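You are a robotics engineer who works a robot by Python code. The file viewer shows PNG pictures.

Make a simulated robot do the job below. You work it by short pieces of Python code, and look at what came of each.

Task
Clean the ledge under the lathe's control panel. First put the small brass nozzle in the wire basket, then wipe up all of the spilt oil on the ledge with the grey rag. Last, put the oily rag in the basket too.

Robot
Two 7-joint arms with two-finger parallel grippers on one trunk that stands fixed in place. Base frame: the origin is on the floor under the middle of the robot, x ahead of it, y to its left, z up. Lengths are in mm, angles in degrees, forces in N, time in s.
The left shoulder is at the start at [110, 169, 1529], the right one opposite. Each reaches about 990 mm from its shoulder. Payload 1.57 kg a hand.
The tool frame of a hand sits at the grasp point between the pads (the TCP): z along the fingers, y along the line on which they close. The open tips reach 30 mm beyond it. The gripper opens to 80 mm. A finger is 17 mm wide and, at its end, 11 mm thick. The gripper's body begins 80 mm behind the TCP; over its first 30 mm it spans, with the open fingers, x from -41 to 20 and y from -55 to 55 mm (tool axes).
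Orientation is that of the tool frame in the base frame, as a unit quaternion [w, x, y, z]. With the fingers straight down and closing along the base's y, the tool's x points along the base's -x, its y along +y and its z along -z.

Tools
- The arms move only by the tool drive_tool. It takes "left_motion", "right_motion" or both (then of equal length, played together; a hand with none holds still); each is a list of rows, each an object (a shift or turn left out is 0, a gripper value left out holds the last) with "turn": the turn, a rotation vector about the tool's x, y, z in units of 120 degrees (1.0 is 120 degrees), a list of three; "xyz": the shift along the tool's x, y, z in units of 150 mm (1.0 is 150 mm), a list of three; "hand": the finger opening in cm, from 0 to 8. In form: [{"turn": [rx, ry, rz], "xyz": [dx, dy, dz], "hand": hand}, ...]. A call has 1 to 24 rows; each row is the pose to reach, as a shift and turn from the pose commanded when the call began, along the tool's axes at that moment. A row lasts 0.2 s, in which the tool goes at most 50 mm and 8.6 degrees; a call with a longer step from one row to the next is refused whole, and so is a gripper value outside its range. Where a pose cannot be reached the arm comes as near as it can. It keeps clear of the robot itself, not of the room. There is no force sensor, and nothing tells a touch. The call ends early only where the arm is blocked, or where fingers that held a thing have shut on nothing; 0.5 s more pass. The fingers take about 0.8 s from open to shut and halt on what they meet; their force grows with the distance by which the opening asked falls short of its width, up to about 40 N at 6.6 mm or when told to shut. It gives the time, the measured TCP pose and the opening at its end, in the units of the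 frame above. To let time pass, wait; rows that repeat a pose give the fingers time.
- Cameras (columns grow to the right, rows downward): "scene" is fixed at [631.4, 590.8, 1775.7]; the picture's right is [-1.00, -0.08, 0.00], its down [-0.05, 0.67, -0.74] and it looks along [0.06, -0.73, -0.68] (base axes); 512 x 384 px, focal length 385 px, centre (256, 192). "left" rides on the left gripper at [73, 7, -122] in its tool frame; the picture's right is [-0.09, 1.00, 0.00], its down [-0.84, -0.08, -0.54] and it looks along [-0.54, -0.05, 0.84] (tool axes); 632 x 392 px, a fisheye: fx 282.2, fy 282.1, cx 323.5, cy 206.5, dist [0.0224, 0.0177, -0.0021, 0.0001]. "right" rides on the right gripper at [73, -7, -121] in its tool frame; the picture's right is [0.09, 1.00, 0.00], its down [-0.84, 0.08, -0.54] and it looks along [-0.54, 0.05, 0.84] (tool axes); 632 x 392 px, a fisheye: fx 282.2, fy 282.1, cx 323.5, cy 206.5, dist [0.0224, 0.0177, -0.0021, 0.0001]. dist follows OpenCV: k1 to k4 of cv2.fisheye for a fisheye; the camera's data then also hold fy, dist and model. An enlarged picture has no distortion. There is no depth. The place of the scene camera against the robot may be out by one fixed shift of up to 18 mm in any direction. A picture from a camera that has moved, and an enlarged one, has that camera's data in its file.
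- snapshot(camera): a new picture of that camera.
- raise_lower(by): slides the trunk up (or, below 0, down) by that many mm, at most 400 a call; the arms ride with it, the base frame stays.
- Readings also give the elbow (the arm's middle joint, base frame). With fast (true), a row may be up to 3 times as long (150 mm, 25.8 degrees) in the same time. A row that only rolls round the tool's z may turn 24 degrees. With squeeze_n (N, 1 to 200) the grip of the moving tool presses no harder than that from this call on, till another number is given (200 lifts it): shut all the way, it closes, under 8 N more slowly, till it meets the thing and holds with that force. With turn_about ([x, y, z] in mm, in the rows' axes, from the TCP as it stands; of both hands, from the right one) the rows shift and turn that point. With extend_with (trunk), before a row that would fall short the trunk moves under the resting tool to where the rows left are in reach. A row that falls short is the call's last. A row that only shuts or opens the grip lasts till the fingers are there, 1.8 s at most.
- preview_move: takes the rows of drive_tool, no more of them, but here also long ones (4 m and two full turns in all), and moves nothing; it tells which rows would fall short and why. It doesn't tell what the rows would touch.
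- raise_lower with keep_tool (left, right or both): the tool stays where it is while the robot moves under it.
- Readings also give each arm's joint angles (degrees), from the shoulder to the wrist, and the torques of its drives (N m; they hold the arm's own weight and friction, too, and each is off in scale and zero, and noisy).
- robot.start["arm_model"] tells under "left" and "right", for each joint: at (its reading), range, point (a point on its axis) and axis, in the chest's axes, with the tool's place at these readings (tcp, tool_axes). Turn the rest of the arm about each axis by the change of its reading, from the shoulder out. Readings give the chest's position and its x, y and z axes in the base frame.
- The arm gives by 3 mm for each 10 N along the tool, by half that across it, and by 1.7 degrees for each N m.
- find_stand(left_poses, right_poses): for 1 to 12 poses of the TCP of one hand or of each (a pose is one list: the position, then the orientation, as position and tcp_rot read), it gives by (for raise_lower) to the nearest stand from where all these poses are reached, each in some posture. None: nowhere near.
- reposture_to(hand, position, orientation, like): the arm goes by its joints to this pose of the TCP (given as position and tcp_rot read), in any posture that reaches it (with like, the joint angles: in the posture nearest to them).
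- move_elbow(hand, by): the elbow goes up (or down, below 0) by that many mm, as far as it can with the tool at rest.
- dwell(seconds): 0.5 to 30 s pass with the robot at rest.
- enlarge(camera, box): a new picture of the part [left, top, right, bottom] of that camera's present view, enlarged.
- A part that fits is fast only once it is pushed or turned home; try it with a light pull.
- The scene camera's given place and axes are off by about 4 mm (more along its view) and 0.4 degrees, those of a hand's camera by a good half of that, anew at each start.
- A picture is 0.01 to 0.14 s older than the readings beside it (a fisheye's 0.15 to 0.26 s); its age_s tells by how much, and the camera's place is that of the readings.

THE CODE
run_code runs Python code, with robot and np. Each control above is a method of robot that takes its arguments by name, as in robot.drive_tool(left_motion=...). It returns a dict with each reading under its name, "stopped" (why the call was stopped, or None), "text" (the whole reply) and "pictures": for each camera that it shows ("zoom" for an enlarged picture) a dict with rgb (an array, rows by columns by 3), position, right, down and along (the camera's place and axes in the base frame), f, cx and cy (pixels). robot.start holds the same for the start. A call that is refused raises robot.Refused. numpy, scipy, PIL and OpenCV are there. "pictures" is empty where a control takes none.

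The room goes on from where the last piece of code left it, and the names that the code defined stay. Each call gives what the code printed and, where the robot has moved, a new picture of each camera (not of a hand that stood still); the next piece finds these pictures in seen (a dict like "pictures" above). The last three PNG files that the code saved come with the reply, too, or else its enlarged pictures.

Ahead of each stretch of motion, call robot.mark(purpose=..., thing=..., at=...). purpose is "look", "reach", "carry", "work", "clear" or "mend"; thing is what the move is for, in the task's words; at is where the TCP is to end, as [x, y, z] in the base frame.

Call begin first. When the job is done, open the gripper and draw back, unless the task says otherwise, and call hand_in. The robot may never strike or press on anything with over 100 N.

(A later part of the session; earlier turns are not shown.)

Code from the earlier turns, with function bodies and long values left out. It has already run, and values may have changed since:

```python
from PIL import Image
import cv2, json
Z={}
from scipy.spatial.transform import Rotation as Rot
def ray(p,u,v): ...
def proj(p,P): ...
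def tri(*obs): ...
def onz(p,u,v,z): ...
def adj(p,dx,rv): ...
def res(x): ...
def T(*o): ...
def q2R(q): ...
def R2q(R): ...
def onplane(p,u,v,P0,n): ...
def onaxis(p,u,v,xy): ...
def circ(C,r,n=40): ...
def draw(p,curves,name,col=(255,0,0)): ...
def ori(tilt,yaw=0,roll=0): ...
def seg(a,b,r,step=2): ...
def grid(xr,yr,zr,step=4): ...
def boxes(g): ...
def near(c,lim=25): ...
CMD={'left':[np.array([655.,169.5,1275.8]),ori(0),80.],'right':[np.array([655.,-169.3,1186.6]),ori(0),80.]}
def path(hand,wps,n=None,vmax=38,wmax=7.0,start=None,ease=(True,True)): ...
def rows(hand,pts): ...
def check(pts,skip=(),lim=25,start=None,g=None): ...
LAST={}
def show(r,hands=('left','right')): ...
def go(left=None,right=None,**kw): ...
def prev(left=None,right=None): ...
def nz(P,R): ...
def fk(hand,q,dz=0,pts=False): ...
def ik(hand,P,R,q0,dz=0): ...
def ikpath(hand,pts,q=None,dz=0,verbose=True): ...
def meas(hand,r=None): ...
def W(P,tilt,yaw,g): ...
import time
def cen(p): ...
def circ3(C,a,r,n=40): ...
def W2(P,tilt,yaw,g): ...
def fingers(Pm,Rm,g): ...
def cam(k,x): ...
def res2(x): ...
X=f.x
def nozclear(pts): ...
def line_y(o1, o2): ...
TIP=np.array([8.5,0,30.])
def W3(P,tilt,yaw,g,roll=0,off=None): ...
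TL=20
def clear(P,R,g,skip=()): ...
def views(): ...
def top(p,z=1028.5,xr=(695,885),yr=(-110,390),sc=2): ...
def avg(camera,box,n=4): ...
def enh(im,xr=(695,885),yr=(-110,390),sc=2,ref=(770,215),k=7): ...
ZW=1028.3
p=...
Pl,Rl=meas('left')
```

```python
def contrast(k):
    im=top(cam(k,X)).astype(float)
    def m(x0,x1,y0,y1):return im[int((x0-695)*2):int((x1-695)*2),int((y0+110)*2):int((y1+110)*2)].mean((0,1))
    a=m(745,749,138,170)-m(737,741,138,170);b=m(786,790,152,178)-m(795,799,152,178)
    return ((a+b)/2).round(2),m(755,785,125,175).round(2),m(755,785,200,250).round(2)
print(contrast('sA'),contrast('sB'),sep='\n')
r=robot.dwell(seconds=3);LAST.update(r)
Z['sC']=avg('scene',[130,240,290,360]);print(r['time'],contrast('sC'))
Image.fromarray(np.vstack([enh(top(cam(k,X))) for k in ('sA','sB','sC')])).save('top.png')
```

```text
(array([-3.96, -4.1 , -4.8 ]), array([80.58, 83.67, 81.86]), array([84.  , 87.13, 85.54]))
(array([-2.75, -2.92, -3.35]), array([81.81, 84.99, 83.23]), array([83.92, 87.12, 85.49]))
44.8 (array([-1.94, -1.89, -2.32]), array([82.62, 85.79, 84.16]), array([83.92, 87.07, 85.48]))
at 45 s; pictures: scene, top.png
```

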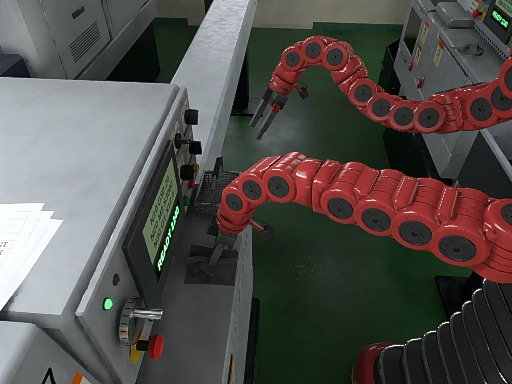

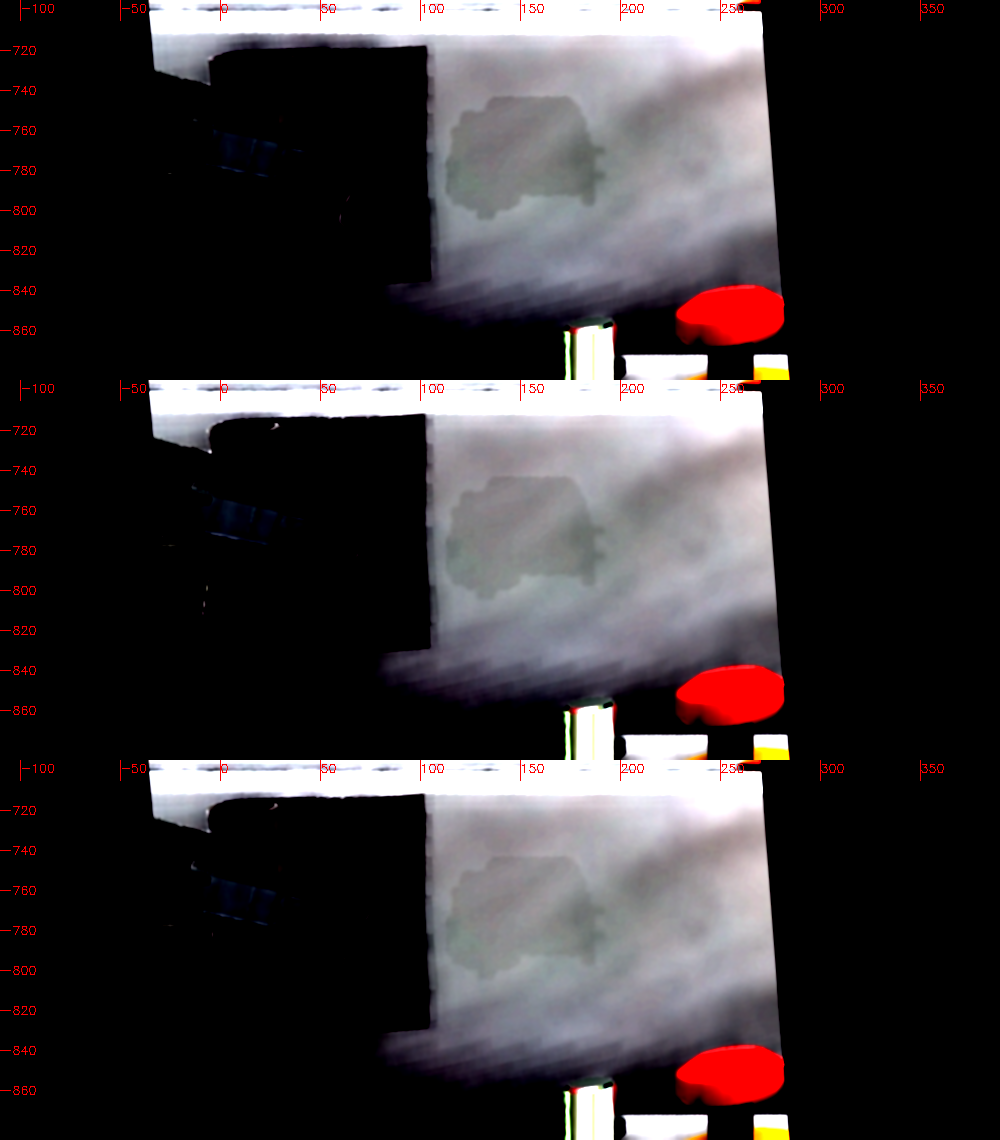

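```python
PIN=np.array([3,0,30.])
def W4(P,lean,yaw,g,tilt=20):
    R=Rot.from_euler('y',-lean,degrees=True)*ori(tilt,yaw);return (np.array(P,float)-R.apply(PIN),R,g)
pa=path('left',[W4([766,42,1090],1,-5,0),W4([762,35,1170],10,-40,0),W4([757,-5,1240],22,-90,0)],vmax=28,wmax=7.5)
fut=[W4([757,-90,1243],22,-90,0),W4([757,-175,1243],22,-90,0),W4([752,-175,1150],25,-90,0),W4([765,-175,1095],30,-90,0),W4([787,-175,1060],30,-90,0)]
print(len(pa),check(pa+fut,lim=35))
q,e=ikpath('left',pa+fut)
prev(left=pa+fut)
```

```text
16 {'rim': (19.7, 'finger', 20), 'bwall': (23.6, 'finger', 20), 'handle': (14.0, 'finger', 19), 'ledge': (11.0, 'finger', 0)}
[ 764.   41. 1070.] [  7.3  26.4 -13.7   3.4 -11.6 -25.   19.6] 0.0
[ 761.   42. 1092.] [ 11.   27.8 -16.3   2.2 -10.4 -24.6  20.3] 0.0
[ 758.   43. 1118.] [ 15.1  29.4 -19.    1.1  -7.8 -24.4  18.8] 0.0
[ 756.   42. 1143.] [ 19.7  30.8 -21.7   0.5  -3.8 -24.   13.2] 0.0
[ 754.   42. 1160.] [ 23.8  31.7 -23.8   0.4  -0.1 -23.7   6.2] 0.0
[ 753.   41. 1173.] [ 27.2  32.3 -25.4   0.5   3.3 -23.5  -1.4] 0.0
[ 752.   41. 1185.] [ 30.1  32.7 -26.6   0.8   6.6 -23.6  -9.2] 0.0
[ 751.   40. 1196.] [ 32.3  33.1 -27.4   1.2   9.5 -23.9 -17.1] 0.0
[ 750.   38. 1209.] [ 33.8  33.4 -27.8   1.6  12.  -24.4 -24.7] 0.0
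[ 750.   35. 1220.] [ 34.7  33.7 -27.9   2.1  14.3 -25.1 -32.2] 0.0
[ 749.   31. 1231.] [ 35.   33.8 -27.7   2.6  16.2 -25.8 -39.6] 0.0
[ 748.   25. 1241.] [ 34.6  34.  -27.3   3.1  17.8 -26.6 -46.8] 0.0
[ 747.   19. 1251.] [ 33.7  34.  -26.6   3.6  19.  -27.5 -53.9] 0.0
[ 747.   12. 1259.] [ 32.2  34.  -25.7   4.   19.9 -28.4 -60.8] 0.0
[ 746.    6. 1265.] [ 30.7  34.  -24.8   4.4  20.3 -29.  -66.3] 0.0
[ 746.    2. 1267.] [ 29.9  34.  -24.4   4.6  20.4 -29.4 -69.1] 0.0
[ 746.  -83. 1270.] [ 13.5  33.2 -19.2   5.3  14.7 -30.1 -64.2] 0.0
[ 746. -168. 1270.] [-16.8  31.1  -3.1   8.4  10.6 -32.7 -66.6] 3.6
[ 740. -168. 1176.] [-23.3  24.3   1.4  15.   11.4 -34.3 -68.1] 0.0
[ 750. -168. 1120.] [-23.   22.2   0.7  14.5   8.8 -30.  -70.8] 0.0
[ 772. -168. 1085.] [-16.7  23.8  -3.6   8.5   5.5 -23.1 -72.7] 12.1
every row is in reach
at 45 s; pictures: scene
```

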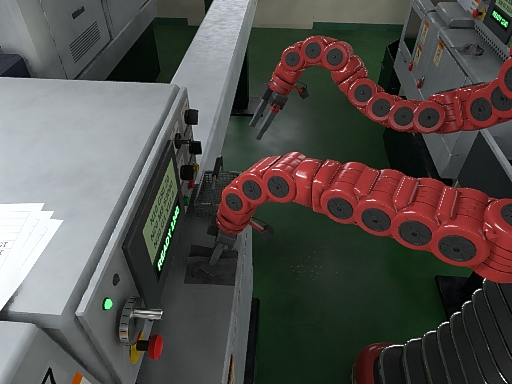

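```python
robot.mark(purpose='carry',thing='oily rag',at=fut[-1][0].round(1).tolist())
r=go(left=pa)
Pl,Rl=meas('left');print('pin',Pl+Rl.apply(PIN))
Z['lh']=robot.enlarge(camera='left',box=[170,10,470,260])['pictures']['zoom']
Z['sh']=robot.enlarge(camera='scene',box=[130,120,320,262])['pictures']['zoom']
Z['rh']=robot.enlarge(camera='right',box=[420,180,620,380])['pictures']['zoom']
```

```text
t 48.6 stopped None
left [745.6, 0.7, 1270.0] err [-0.5 -1.7  2.9] roterr [-0.3  0.2 -0.1] gap 2.2 q [34.1, 30.9, -27.9, 7.9, 13.3, -31.7, -67.2] tau [-0.63, 8.45, 0.86, 5.54, 0.38, 0.59, -0.02] elbow [483.1, 166.1, 1424.4]
pin [ 756.42573402   -6.90449419 1242.90802423]
at 49 s; pictures: scene, left, 126_zoom.png, 127_zoom.png, 128_zoom.png
```

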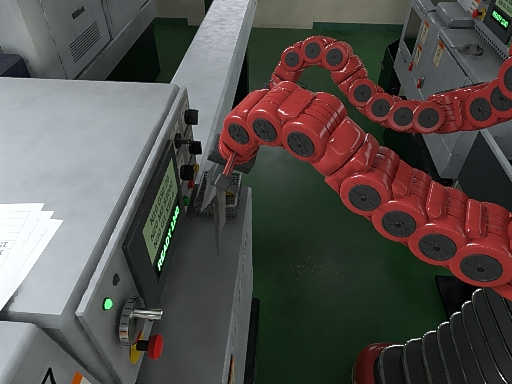

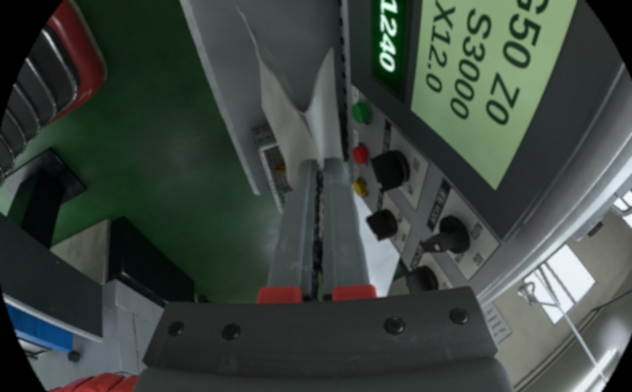

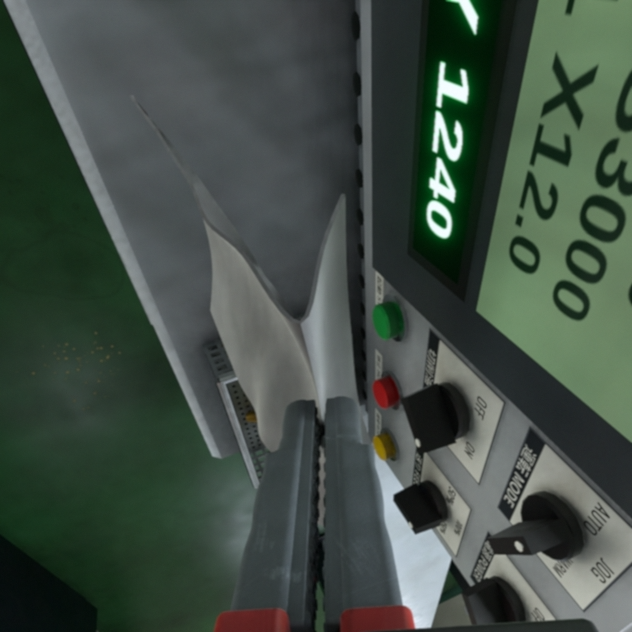

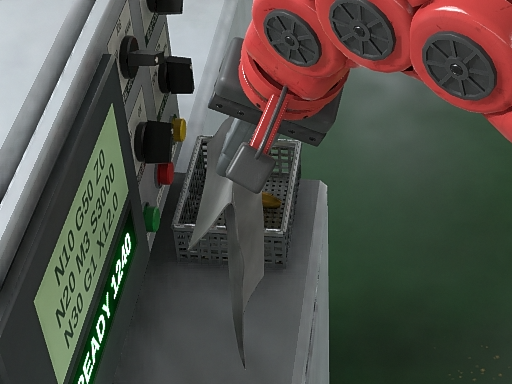

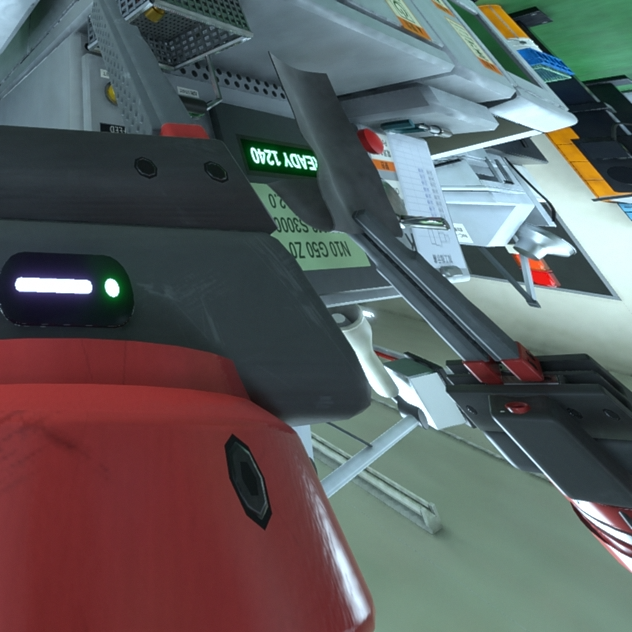

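```python
print('bottom +y',T(('lh',132,96),('sh',245,368),('rh',327,73)))
print('bottom -y',T(('sh',264,272),('rh',270,52)))
print('flap +y',T(('lh',345,193),('sh',188,251)))
print('ridge +y',T(('lh',301,320),('sh',230,204),('rh',398,238)))
Z['rh2']=robot.enlarge(camera='right',box=[490,200,590,300])['pictures']['zoom']
Z['sh2']=robot.enlarge(camera='scene',box=[165,155,295,260])['pictures']['zoom']
Z['sD']=avg('scene',[100,190,360,384]);
Image.fromarray(Z['rh2']['rgb']).save('a.png');Image.fromarray(Z['sh2']['rgb']).save('b.png')
Image.fromarray(enh(top(cam('sD',X)),k=5)).save('top.png')
```

```text
bottom +y (array([ 743.6,   59.2, 1080.6]), [4.9, 2.6, 2.9])
bottom -y (array([ 745.4,  -53.9, 1077.1]), [0.6, 0.6])
flap +y (array([ 784.5,   48.6, 1206.1]), [1.0, 1.0])
ridge +y (array([ 748.3,   45.8, 1258.2]), [1.4, 2.6, 1.6])
at 51 s; pictures: a.png, b.png, top.png
```

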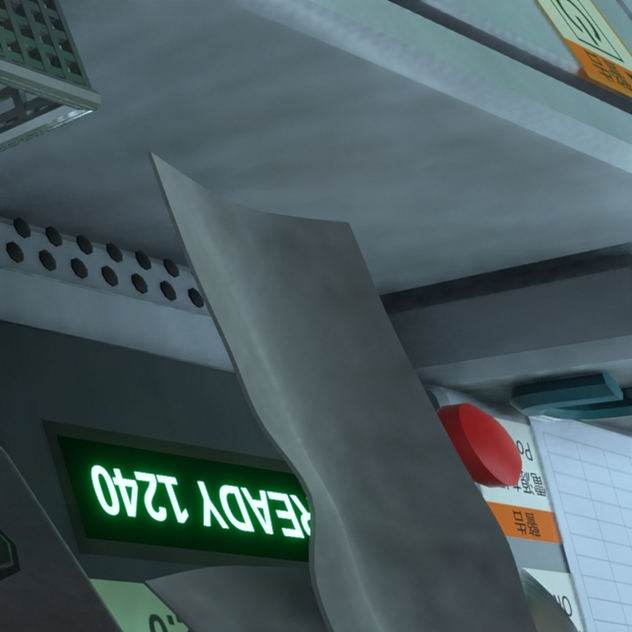

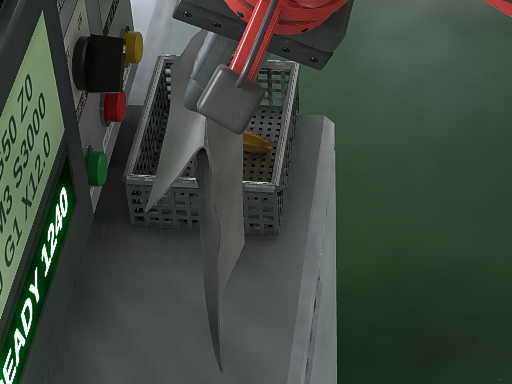

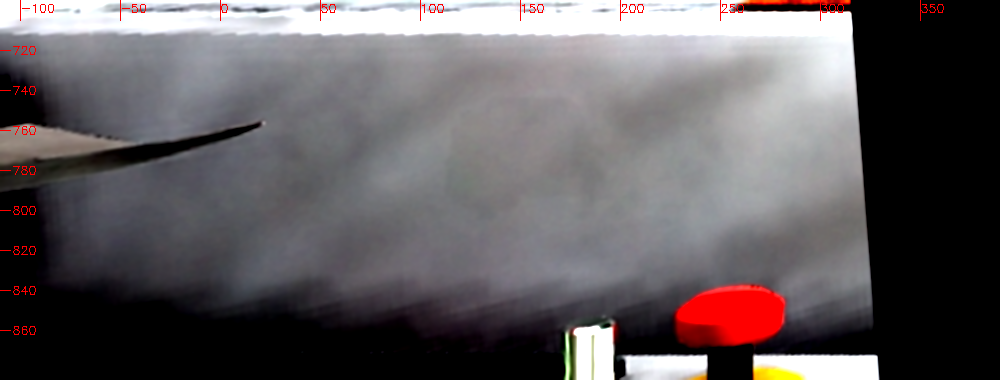

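```python
Z['lh2']=robot.enlarge(camera='left',box=[170,10,470,260])['pictures']['zoom']
a=T(('sh2',221,374),('rh2',350,223));b=T(('sh2',245,240),('rh2',151,152));print(a,b,np.linalg.norm(a[0]-b[0]))
print(proj(cam('lh2',X),[a[0],b[0]]))
pb=path('left',[W4([762,-35,1256],22,-90,0),W4([766,-110,1260],22,-90,0),W4([767,-183,1252],22,-90,0)],vmax=22)
print(len(pb),check(pb,lim=40));prev(left=pb)
```

```text
(array([ 745.7,   64.1, 1080.5]), [0.7, 0.7]) (array([ 747. ,  -54.5, 1075.7]), [0.6, 0.6]) 118.70421222517757
[[142.15974433  77.81046545]
 [216.05696856 308.21035542]]
10 {}
every row is in reach
at 51 s; pictures: scene, 136_zoom.png
```

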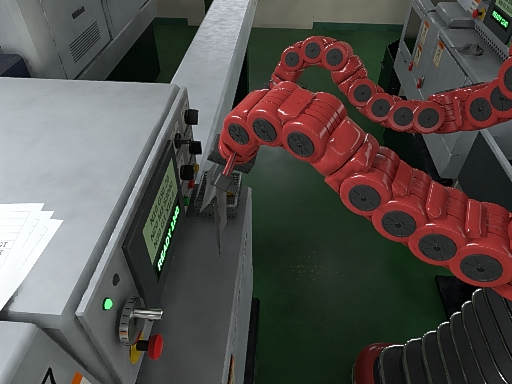

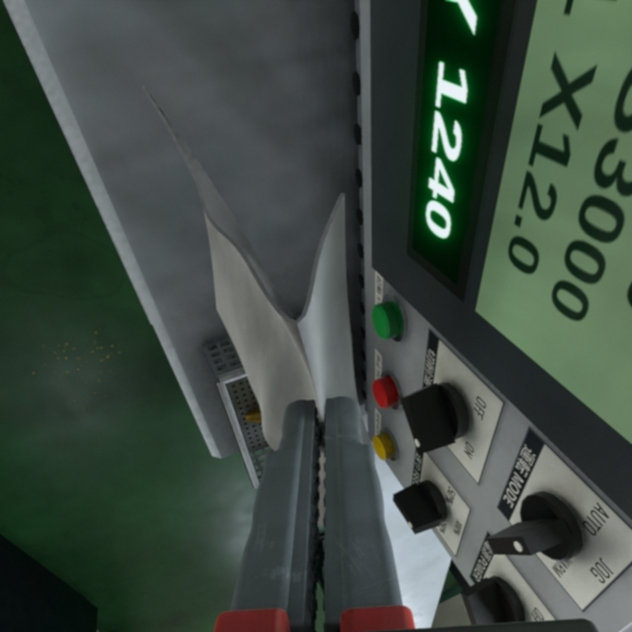

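```python
pb=path('left',[W4([760,-32,1255],22,-90,0,21),W4([763,-110,1260],22,-90,0,22),W4([767,-180,1249],22,-90,0,23)],vmax=22)
print(len(pb),check(pb,lim=40))
r=go(left=pb)
Pl,Rl=meas('left');print('pin',Pl+Rl.apply(PIN),r['chest position'])
def bviews():
    Z['lv']=robot.enlarge(camera='left',box=[190,0,450,240])['pictures']['zoom']
    Z['sv']=robot.enlarge(camera='scene',box=[165,130,295,228])['pictures']['zoom']
    Z['rv']=robot.enlarge(camera='right',box=[380,115,540,295])['pictures']['zoom']
bviews()
```

```text
10 {}
t 53.5 stopped None
left [754.1, -172.6, 1279.5] err [-2.1 -1.6  3.8] roterr [0.1 0.  0.3] gap 2.2 q [-11.0, 32.9, -8.0, 4.3, 13.0, -28.5, -64.4] tau [0.0, 14.27, 1.39, -0.9, 0.25, 1.7, 0.04] elbow [497.4, 20.6, 1448.6]
pin [ 764.92188075 -181.46379857 1252.79194931] [5.5, -1.4, 1445.3]
at 54 s; pictures: scene, left, 140_zoom.png, 141_zoom.png, 142_zoom.png
```

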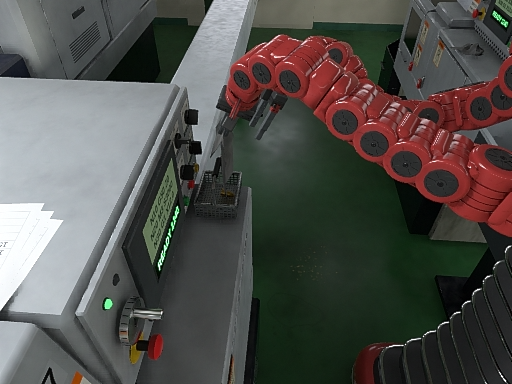

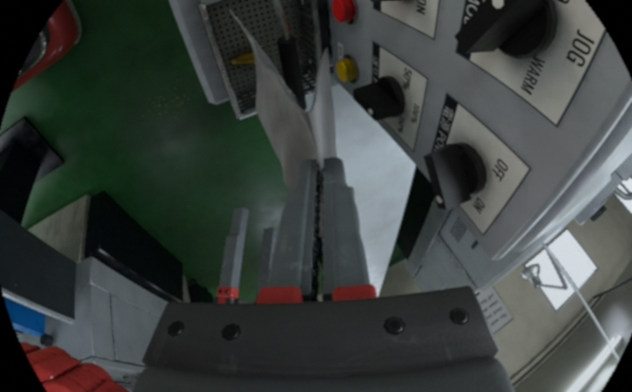

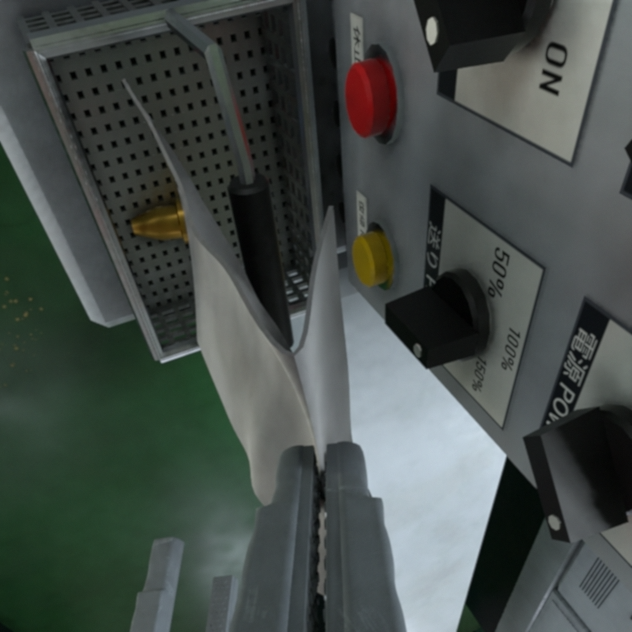

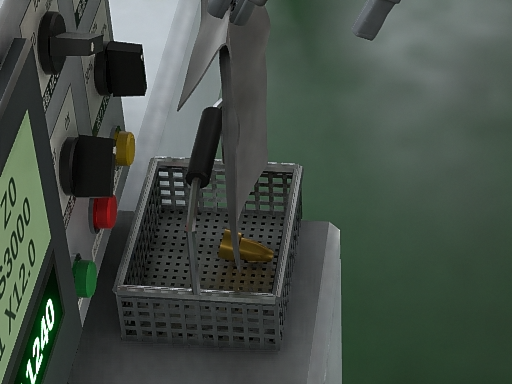

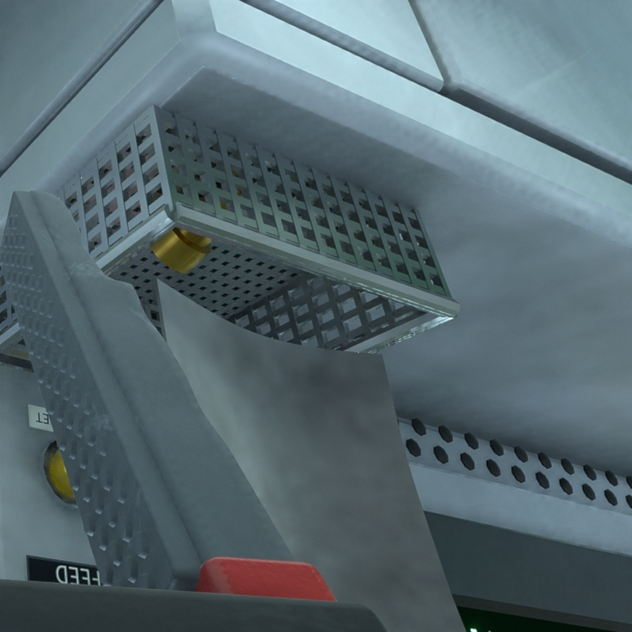

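```python
print(T(('lv',123,79),('sv',238,268),('rv',382,353)),T(('sv',267,160),('rv',158,278)))
print('rim corners',T(('rv',176,214),('sv',301,166),('lv',163,360)),T(('rv',457,313),('sv',282,297),('lv',30,48)))
print('flap',T(('lv',332,206),('sv',178,110)))
time.sleep(1.5);bviews()
```

```text
(array([ 759.1, -120.3, 1088.4]), [1.7, 1.2, 2.8]) (array([ 753.7, -235.2, 1088. ]), [1.0, 1.0])
rim corners (array([ 732.4, -245.7, 1077.7]), [1.4, 1.8, 3.1]) (array([ 731.2, -108.1, 1078. ]), [0.9, 2.1, 1.4])
flap (array([ 791.3, -128. , 1213.7]), [0.5, 0.5])
at 54 s; pictures: 144_zoom.png, 145_zoom.png, 146_zoom.png
```

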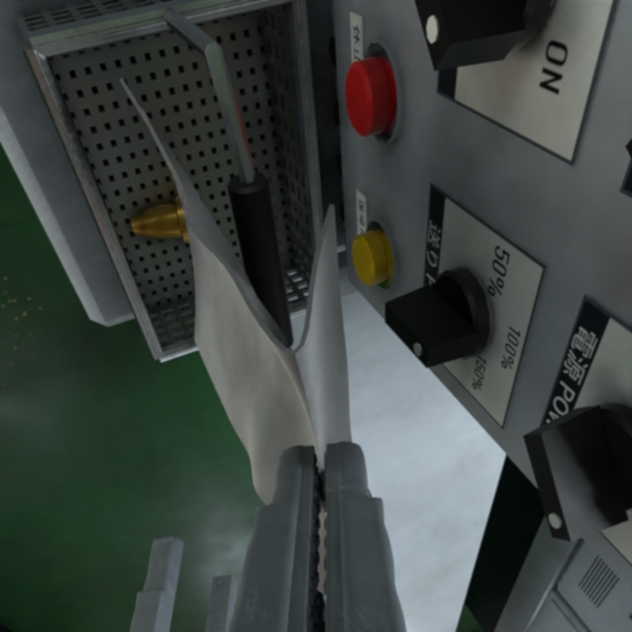

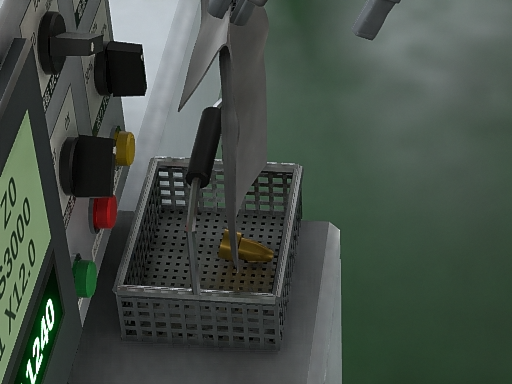

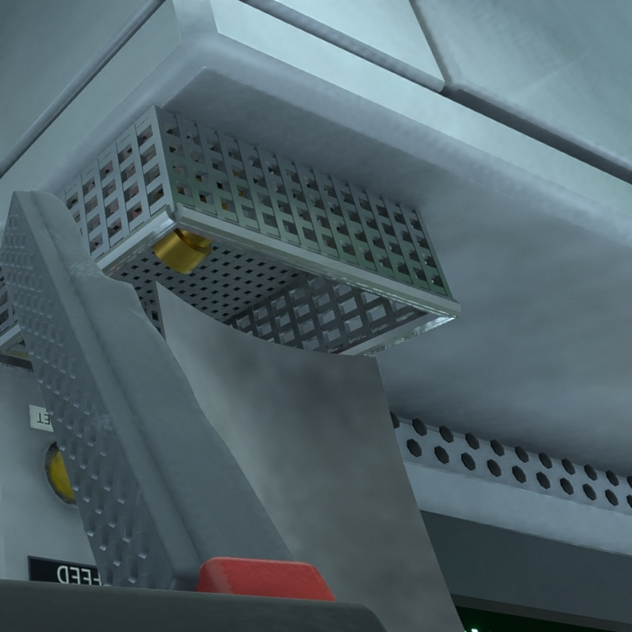

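```python
pc=path('left',[W4([768,-178,1232],22,-90,0,23),W4([766,-178,1210],22,-90,0,23),W4([750,-177,1188],22,-90,0,23),W4([746,-176,1158],23,-90,0,23)],vmax=14)
print(len(pc),check(pc,lim=40))
r=go(left=pc)
Pl,Rl=meas('left');print('pin',Pl+Rl.apply(PIN),r['chest position'])
def bviews():
    Z['lv']=robot.enlarge(camera='left',box=[170,0,450,260])['pictures']['zoom']
    Z['sv']=robot.enlarge(camera='scene',box=[165,130,295,228])['pictures']['zoom']
    Z['rv']=robot.enlarge(camera='right',box=[380,115,540,295])['pictures']['zoom']
bviews()
```

```text
9 {'handle': (24.5, 'finger', 8)}
t 56.3 stopped None
left [731.2, -166.2, 1187.6] err [-3.6  0.8  3.1] roterr [ 0.1  0.1 -0.2] gap 2.2 q [-12.4, 24.5, -8.3, 12.7, 5.9, -31.5, -65.6] tau [-0.78, 12.25, -1.45, 4.93, 0.22, 0.68, 0.0] elbow [478.7, 18.1, 1327.4]
pin [ 742.35248702 -175.16691982 1161.06292438] [4.0, -2.1, 1442.0]
at 57 s; pictures: scene, left, 148_zoom.png, 149_zoom.png, 150_zoom.png
```

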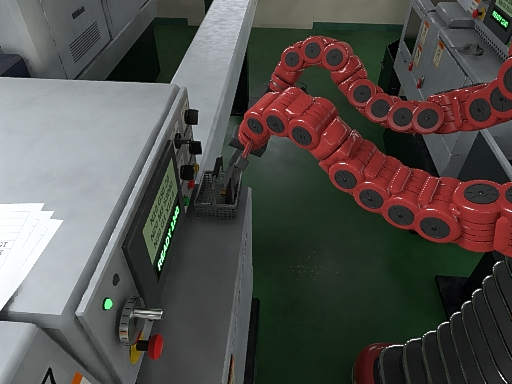

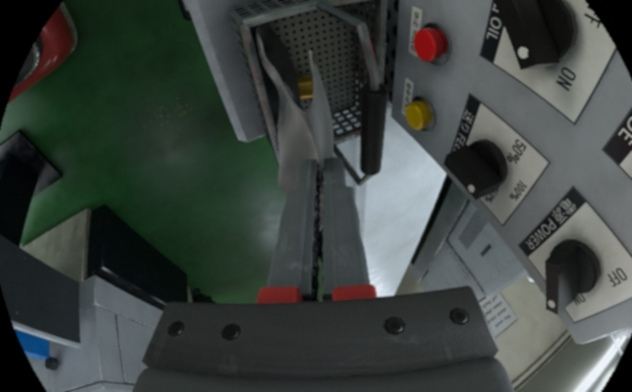

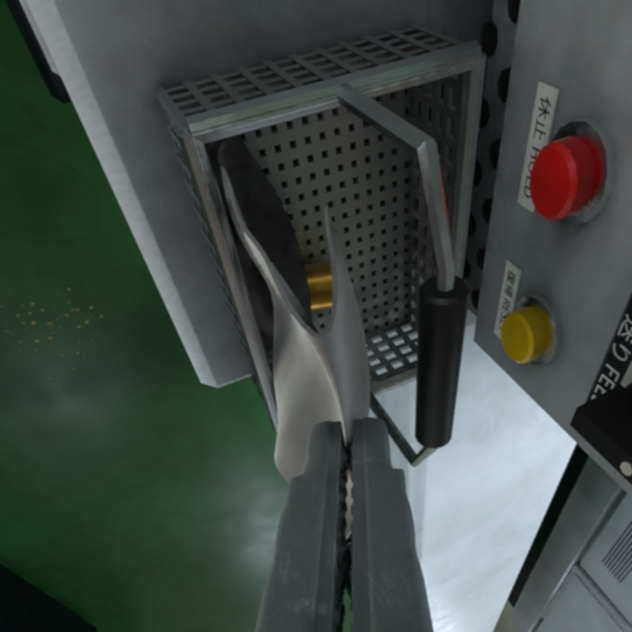

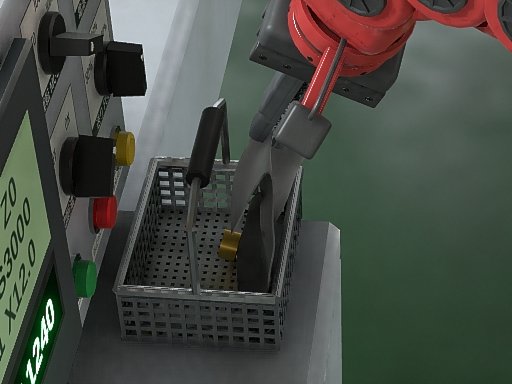

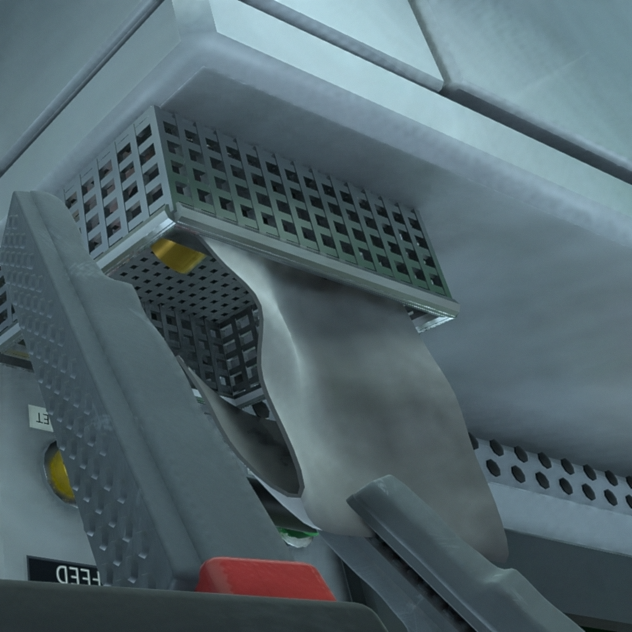

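```python
pd_=path('left',[W4([757,-176,1129],33,-90,0,23),W4([777,-176,1097],42,-90,0,23),W4([796,-176,1072],44,-90,0,23),W4([801,-176,1057],42,-90,0,23)],vmax=15,wmax=5)
print(len(pd_),check(pd_,lim=40,g=3),near(clear(pd_[-1][0],pd_[-1][1],26)))
ikpath('left',pd_);prev(left=pd_)
```

```text
10 {'rim': (18.0, 'finger', 9), 'bwall': (21.7, 'finger', 9), 'handle': (12.5, 'finger', 4), 'ledge': (19.1, 'finger', 9)} {'rim': (6.5, 'finger'), 'bwall': (10.2, 'finger'), 'handle': (11.7, 'finger'), 'ledge': (11.6, 'finger')}
[ 735. -167. 1179.] [ -8.2  23.4 -10.8  16.2   3.2 -34.8 -67. ] 0.0
[ 737. -167. 1168.] [ -8.9  22.  -11.   17.7   0.1 -34.5 -69.4] 0.0
[ 741. -167. 1154.] [-10.   20.6 -10.8  18.8  -2.3 -33.4 -72.2] 0.0
[ 746. -167. 1141.] [-11.1  19.6 -10.4  19.3  -3.6 -31.9 -74.4] 0.0
[ 752. -167. 1129.] [-11.9  18.8  -9.8  19.3  -4.  -30.  -76.1] 0.0
[ 759. -167. 1117.] [-12.3  18.6  -9.2  18.5  -3.6 -28.1 -76.9] 0.0
[ 767. -167. 1105.] [-12.6  18.9  -8.4  17.1  -2.5 -26.  -77.1] 0.0
[ 775. -167. 1094.] [-13.   19.5  -7.5  15.1  -1.  -23.8 -77.2] 0.0
[ 780. -167. 1084.] [-13.7  20.5  -6.3  12.5   1.3 -21.7 -77. ] 0.0
[ 782. -167. 1078.] [-15.2  21.9  -4.7   9.7   4.3 -19.5 -77.5] 0.0
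every row is in reach
at 57 s; pictures: scene
```

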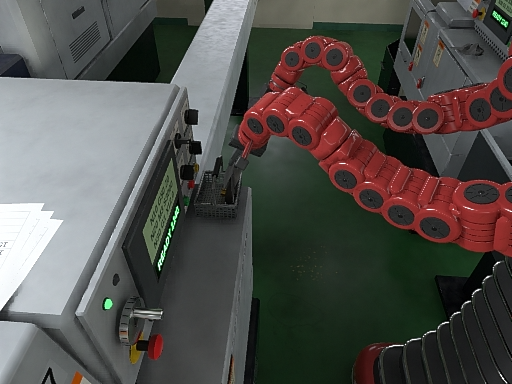

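```python
robot.mark(purpose='carry',thing='oily rag',at=pd_[-1][0].round(1).tolist())
r=go(left=pd_)
Pl,Rl=meas('left');print('pin',Pl+Rl.apply(PIN),r['chest position'])
bviews()
```

```text
t 59.8 stopped None
left [778.7, -167.6, 1081.4] err [-3.  -0.6  3. ] roterr [ 0.1 -0.2 -0.1] gap 2.3 q [-16.1, 19.5, -6.3, 11.4, -0.7, -19.3, -74.9] tau [-0.22, 10.41, -2.49, 5.87, 0.23, 0.29, 0.04] elbow [446.9, 14.8, 1229.8]
pin [ 798.00743542 -176.54489837 1060.04088648] [4.0, -1.9, 1442.0]
at 60 s; pictures: scene, left, 155_zoom.png, 156_zoom.png, 157_zoom.png
```

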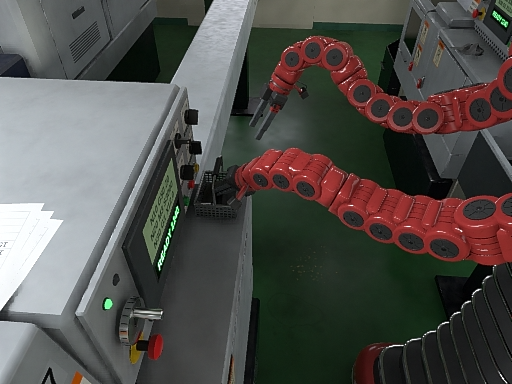

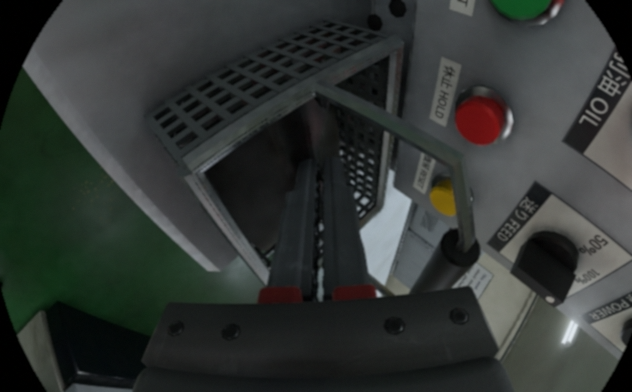

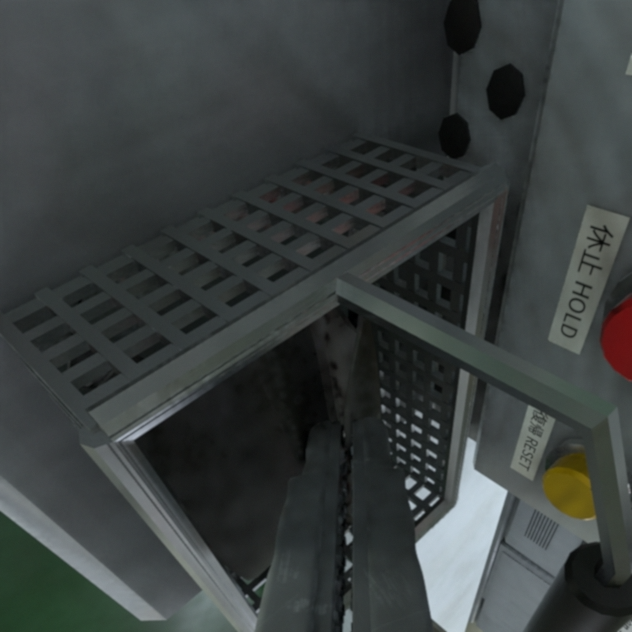

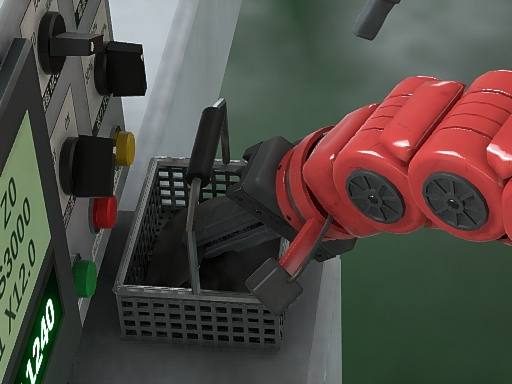

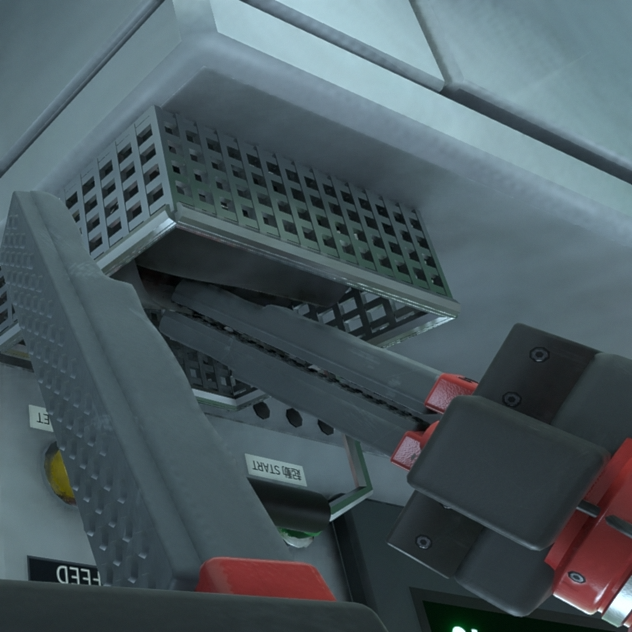

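```python
P0,R0,_=CMD['left'];P1=P0+R0.apply([0,2.5,0])
pe=[(P0+R0.apply([0,1,0]),R0,12),(P1,R0,24),(P1,R0,24)]+path('left',[(P1+R0.apply([0,0,-40]),R0,24),(P1+R0.apply([0,0,-105]),R0,24),(P1+R0.apply([0,0,-190]),R0,80)],start=(P1,R0,24),vmax=26)
print(len(pe),check(pe))
txt=robot.preview_move(left_motion=rows('left',pe))['text'];print(txt)
if 'every row is in reach' in txt:
    robot.mark(purpose='clear',thing='oily rag',at=pe[-1][0].round(1).tolist())
    r=go(left=pe)
    bviews()
```

```text
12 {'rim': (10.0, 'finger', 1), 'bwall': (13.7, 'finger', 1), 'handle': (10.2, 'finger', 1), 'ledge': (13.8, 'finger', 1)}
every row is in reach
t 63.7 stopped None
left [664.3, -92.8, 1213.0] err [-2.3  0.   3. ] roterr [-0.2 -0.   0.1] gap 80.0 q [-19.1, 13.6, -6.2, 29.6, -2.8, -37.6, -77.9] tau [0.14, 9.32, -1.07, 3.19, 0.38, 0.74, -0.02] elbow [390.1, 37.0, 1229.9]
at 64 s; pictures: scene, left, 161_zoom.png, 162_zoom.png, 163_zoom.png
```

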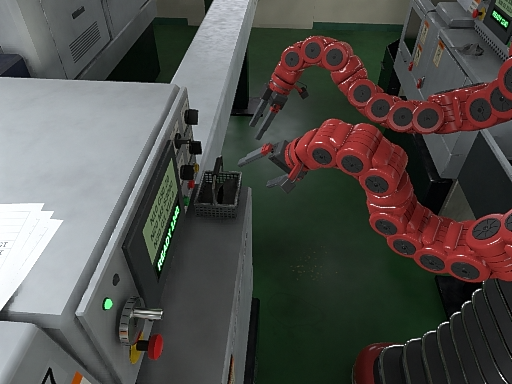

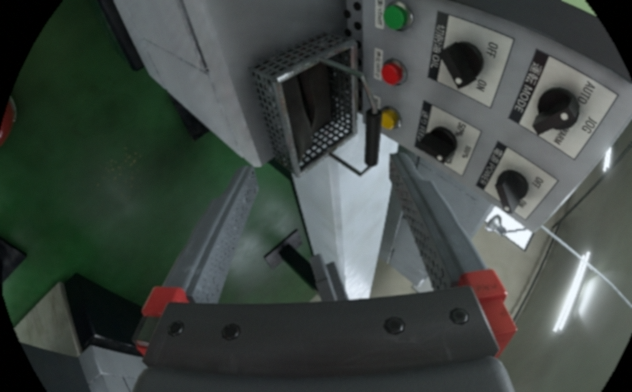

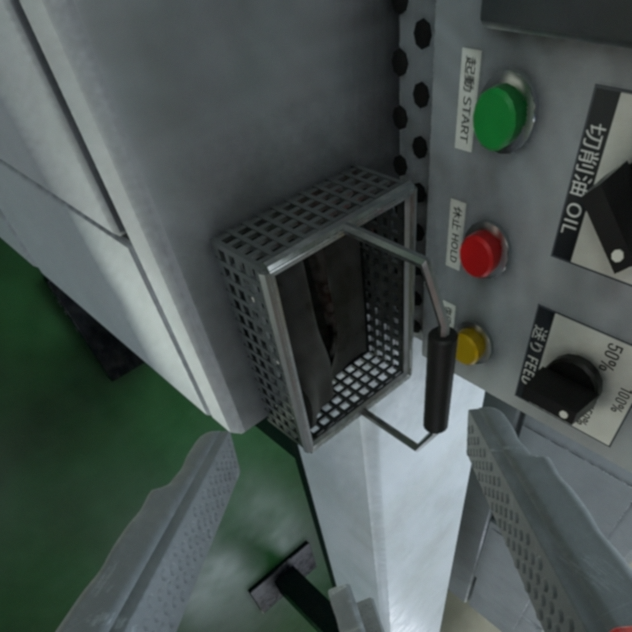

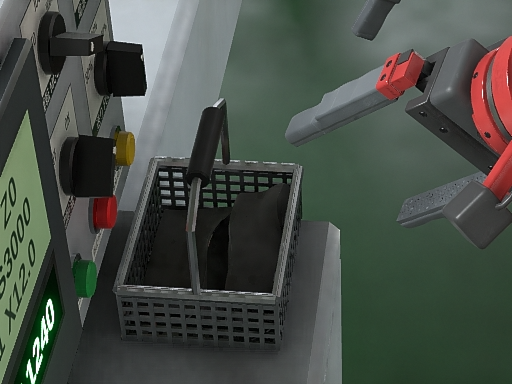

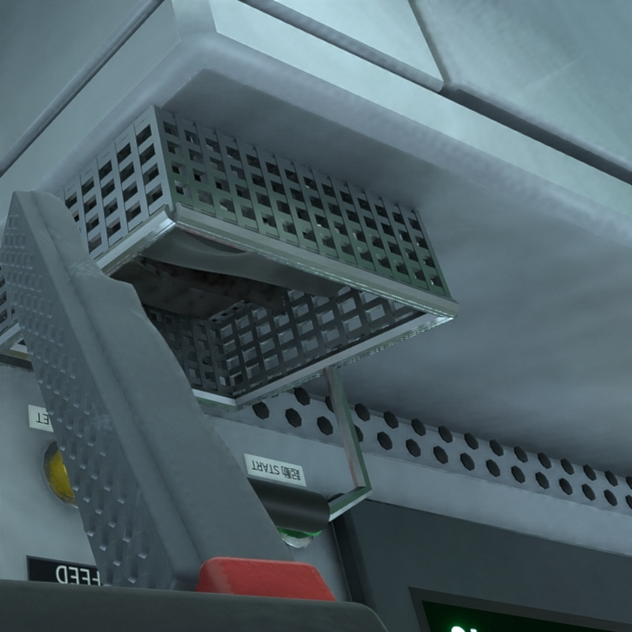

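```python
Z['sE']=avg('scene',[100,180,372,384]);Z['rE']=avg('right',[490,165,620,295],2)
Image.fromarray(np.vstack([enh(top(cam('sE',X)),k=5),np.clip(top(cam('sE',X))*1.8,0,255).astype(np.uint8)])).save('top.png')
Image.fromarray(Z['rE']['rgb'].astype(np.uint8)).save('a.png')
now=robot.enlarge(camera='scene',box=[130,80,258,176])['pictures']['zoom']['rgb'];now2=robot.enlarge(camera='scene',box=[140,150,268,246])['pictures']['zoom']['rgb'];now3=robot.enlarge(camera='scene',box=[120,264,280,384])['pictures']['zoom']['rgb']
Image.fromarray(np.vstack([np.hstack([Z['s4']['rgb'],Z['s1']['rgb'],Z['s2']['rgb']]),np.hstack([now,now2,now3])])).save('b.png')
```

```text
at 64 s; pictures: top.png, a.png, b.png
```

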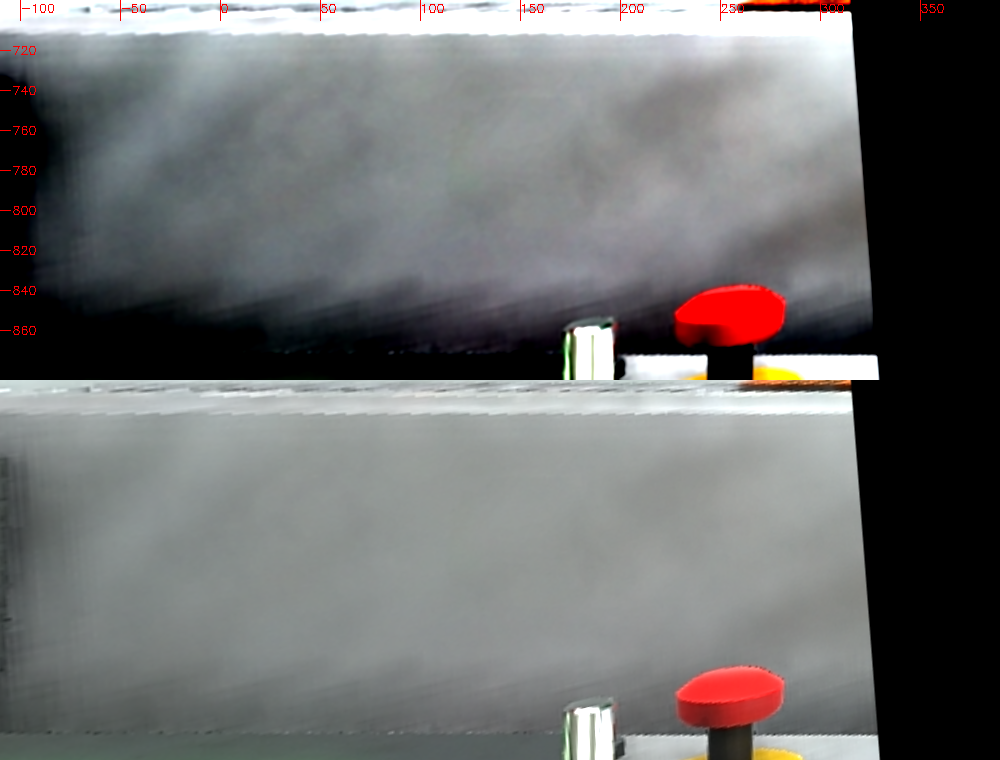

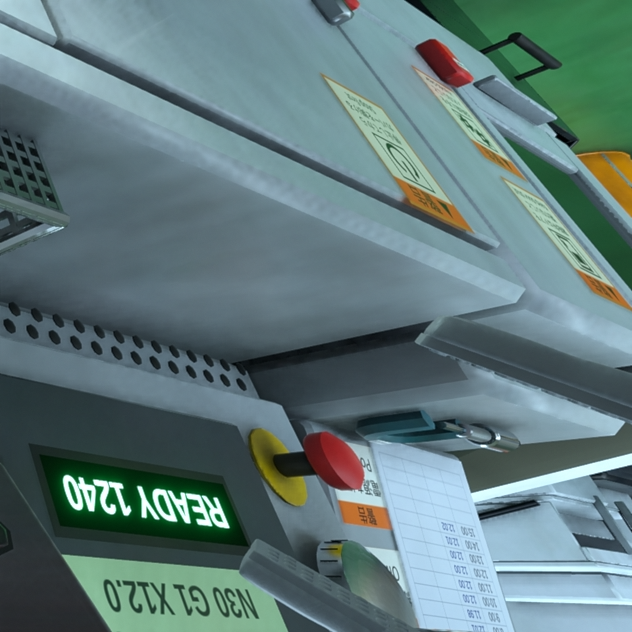

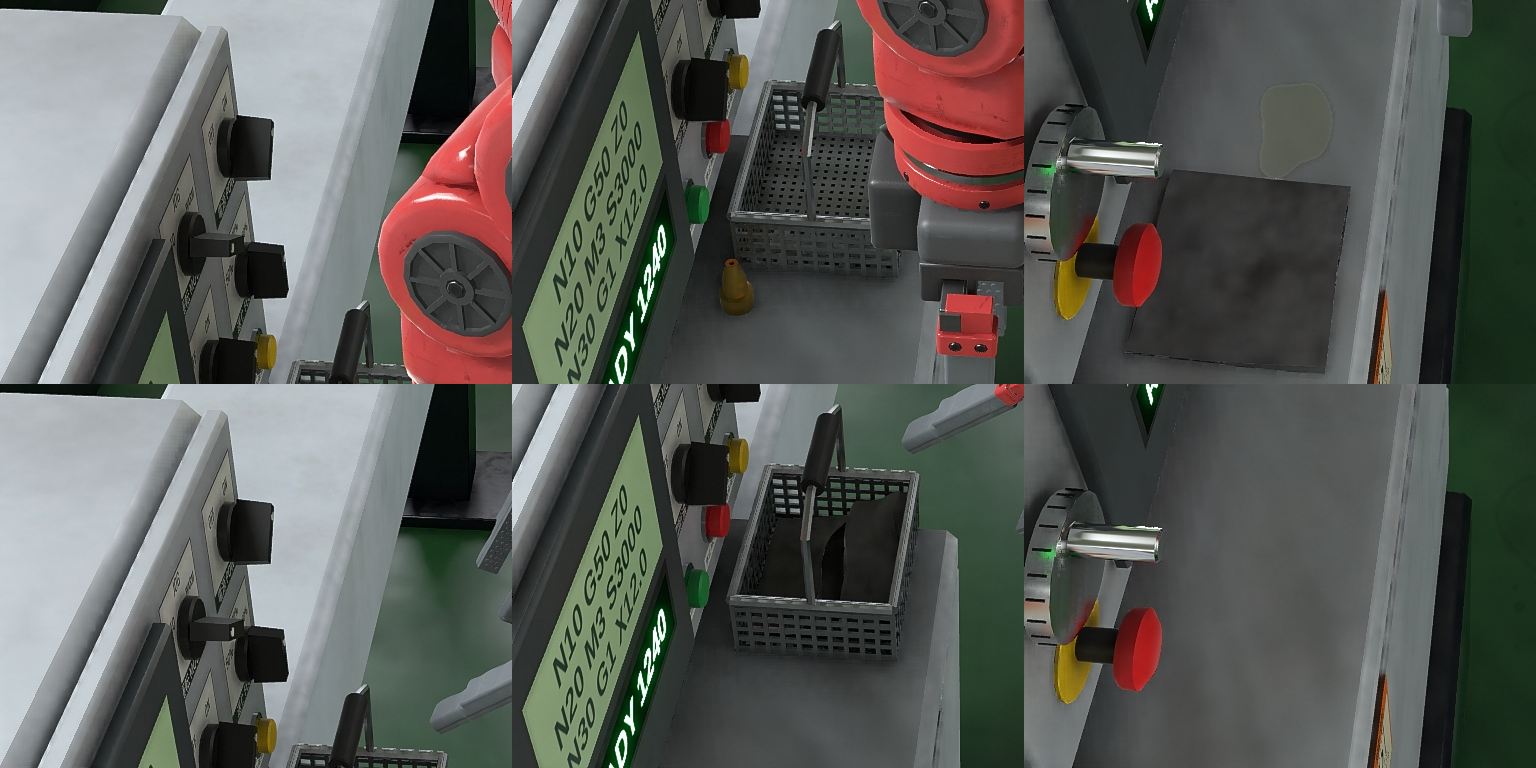

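Request:
hand_in()

```text
Handed in.
```

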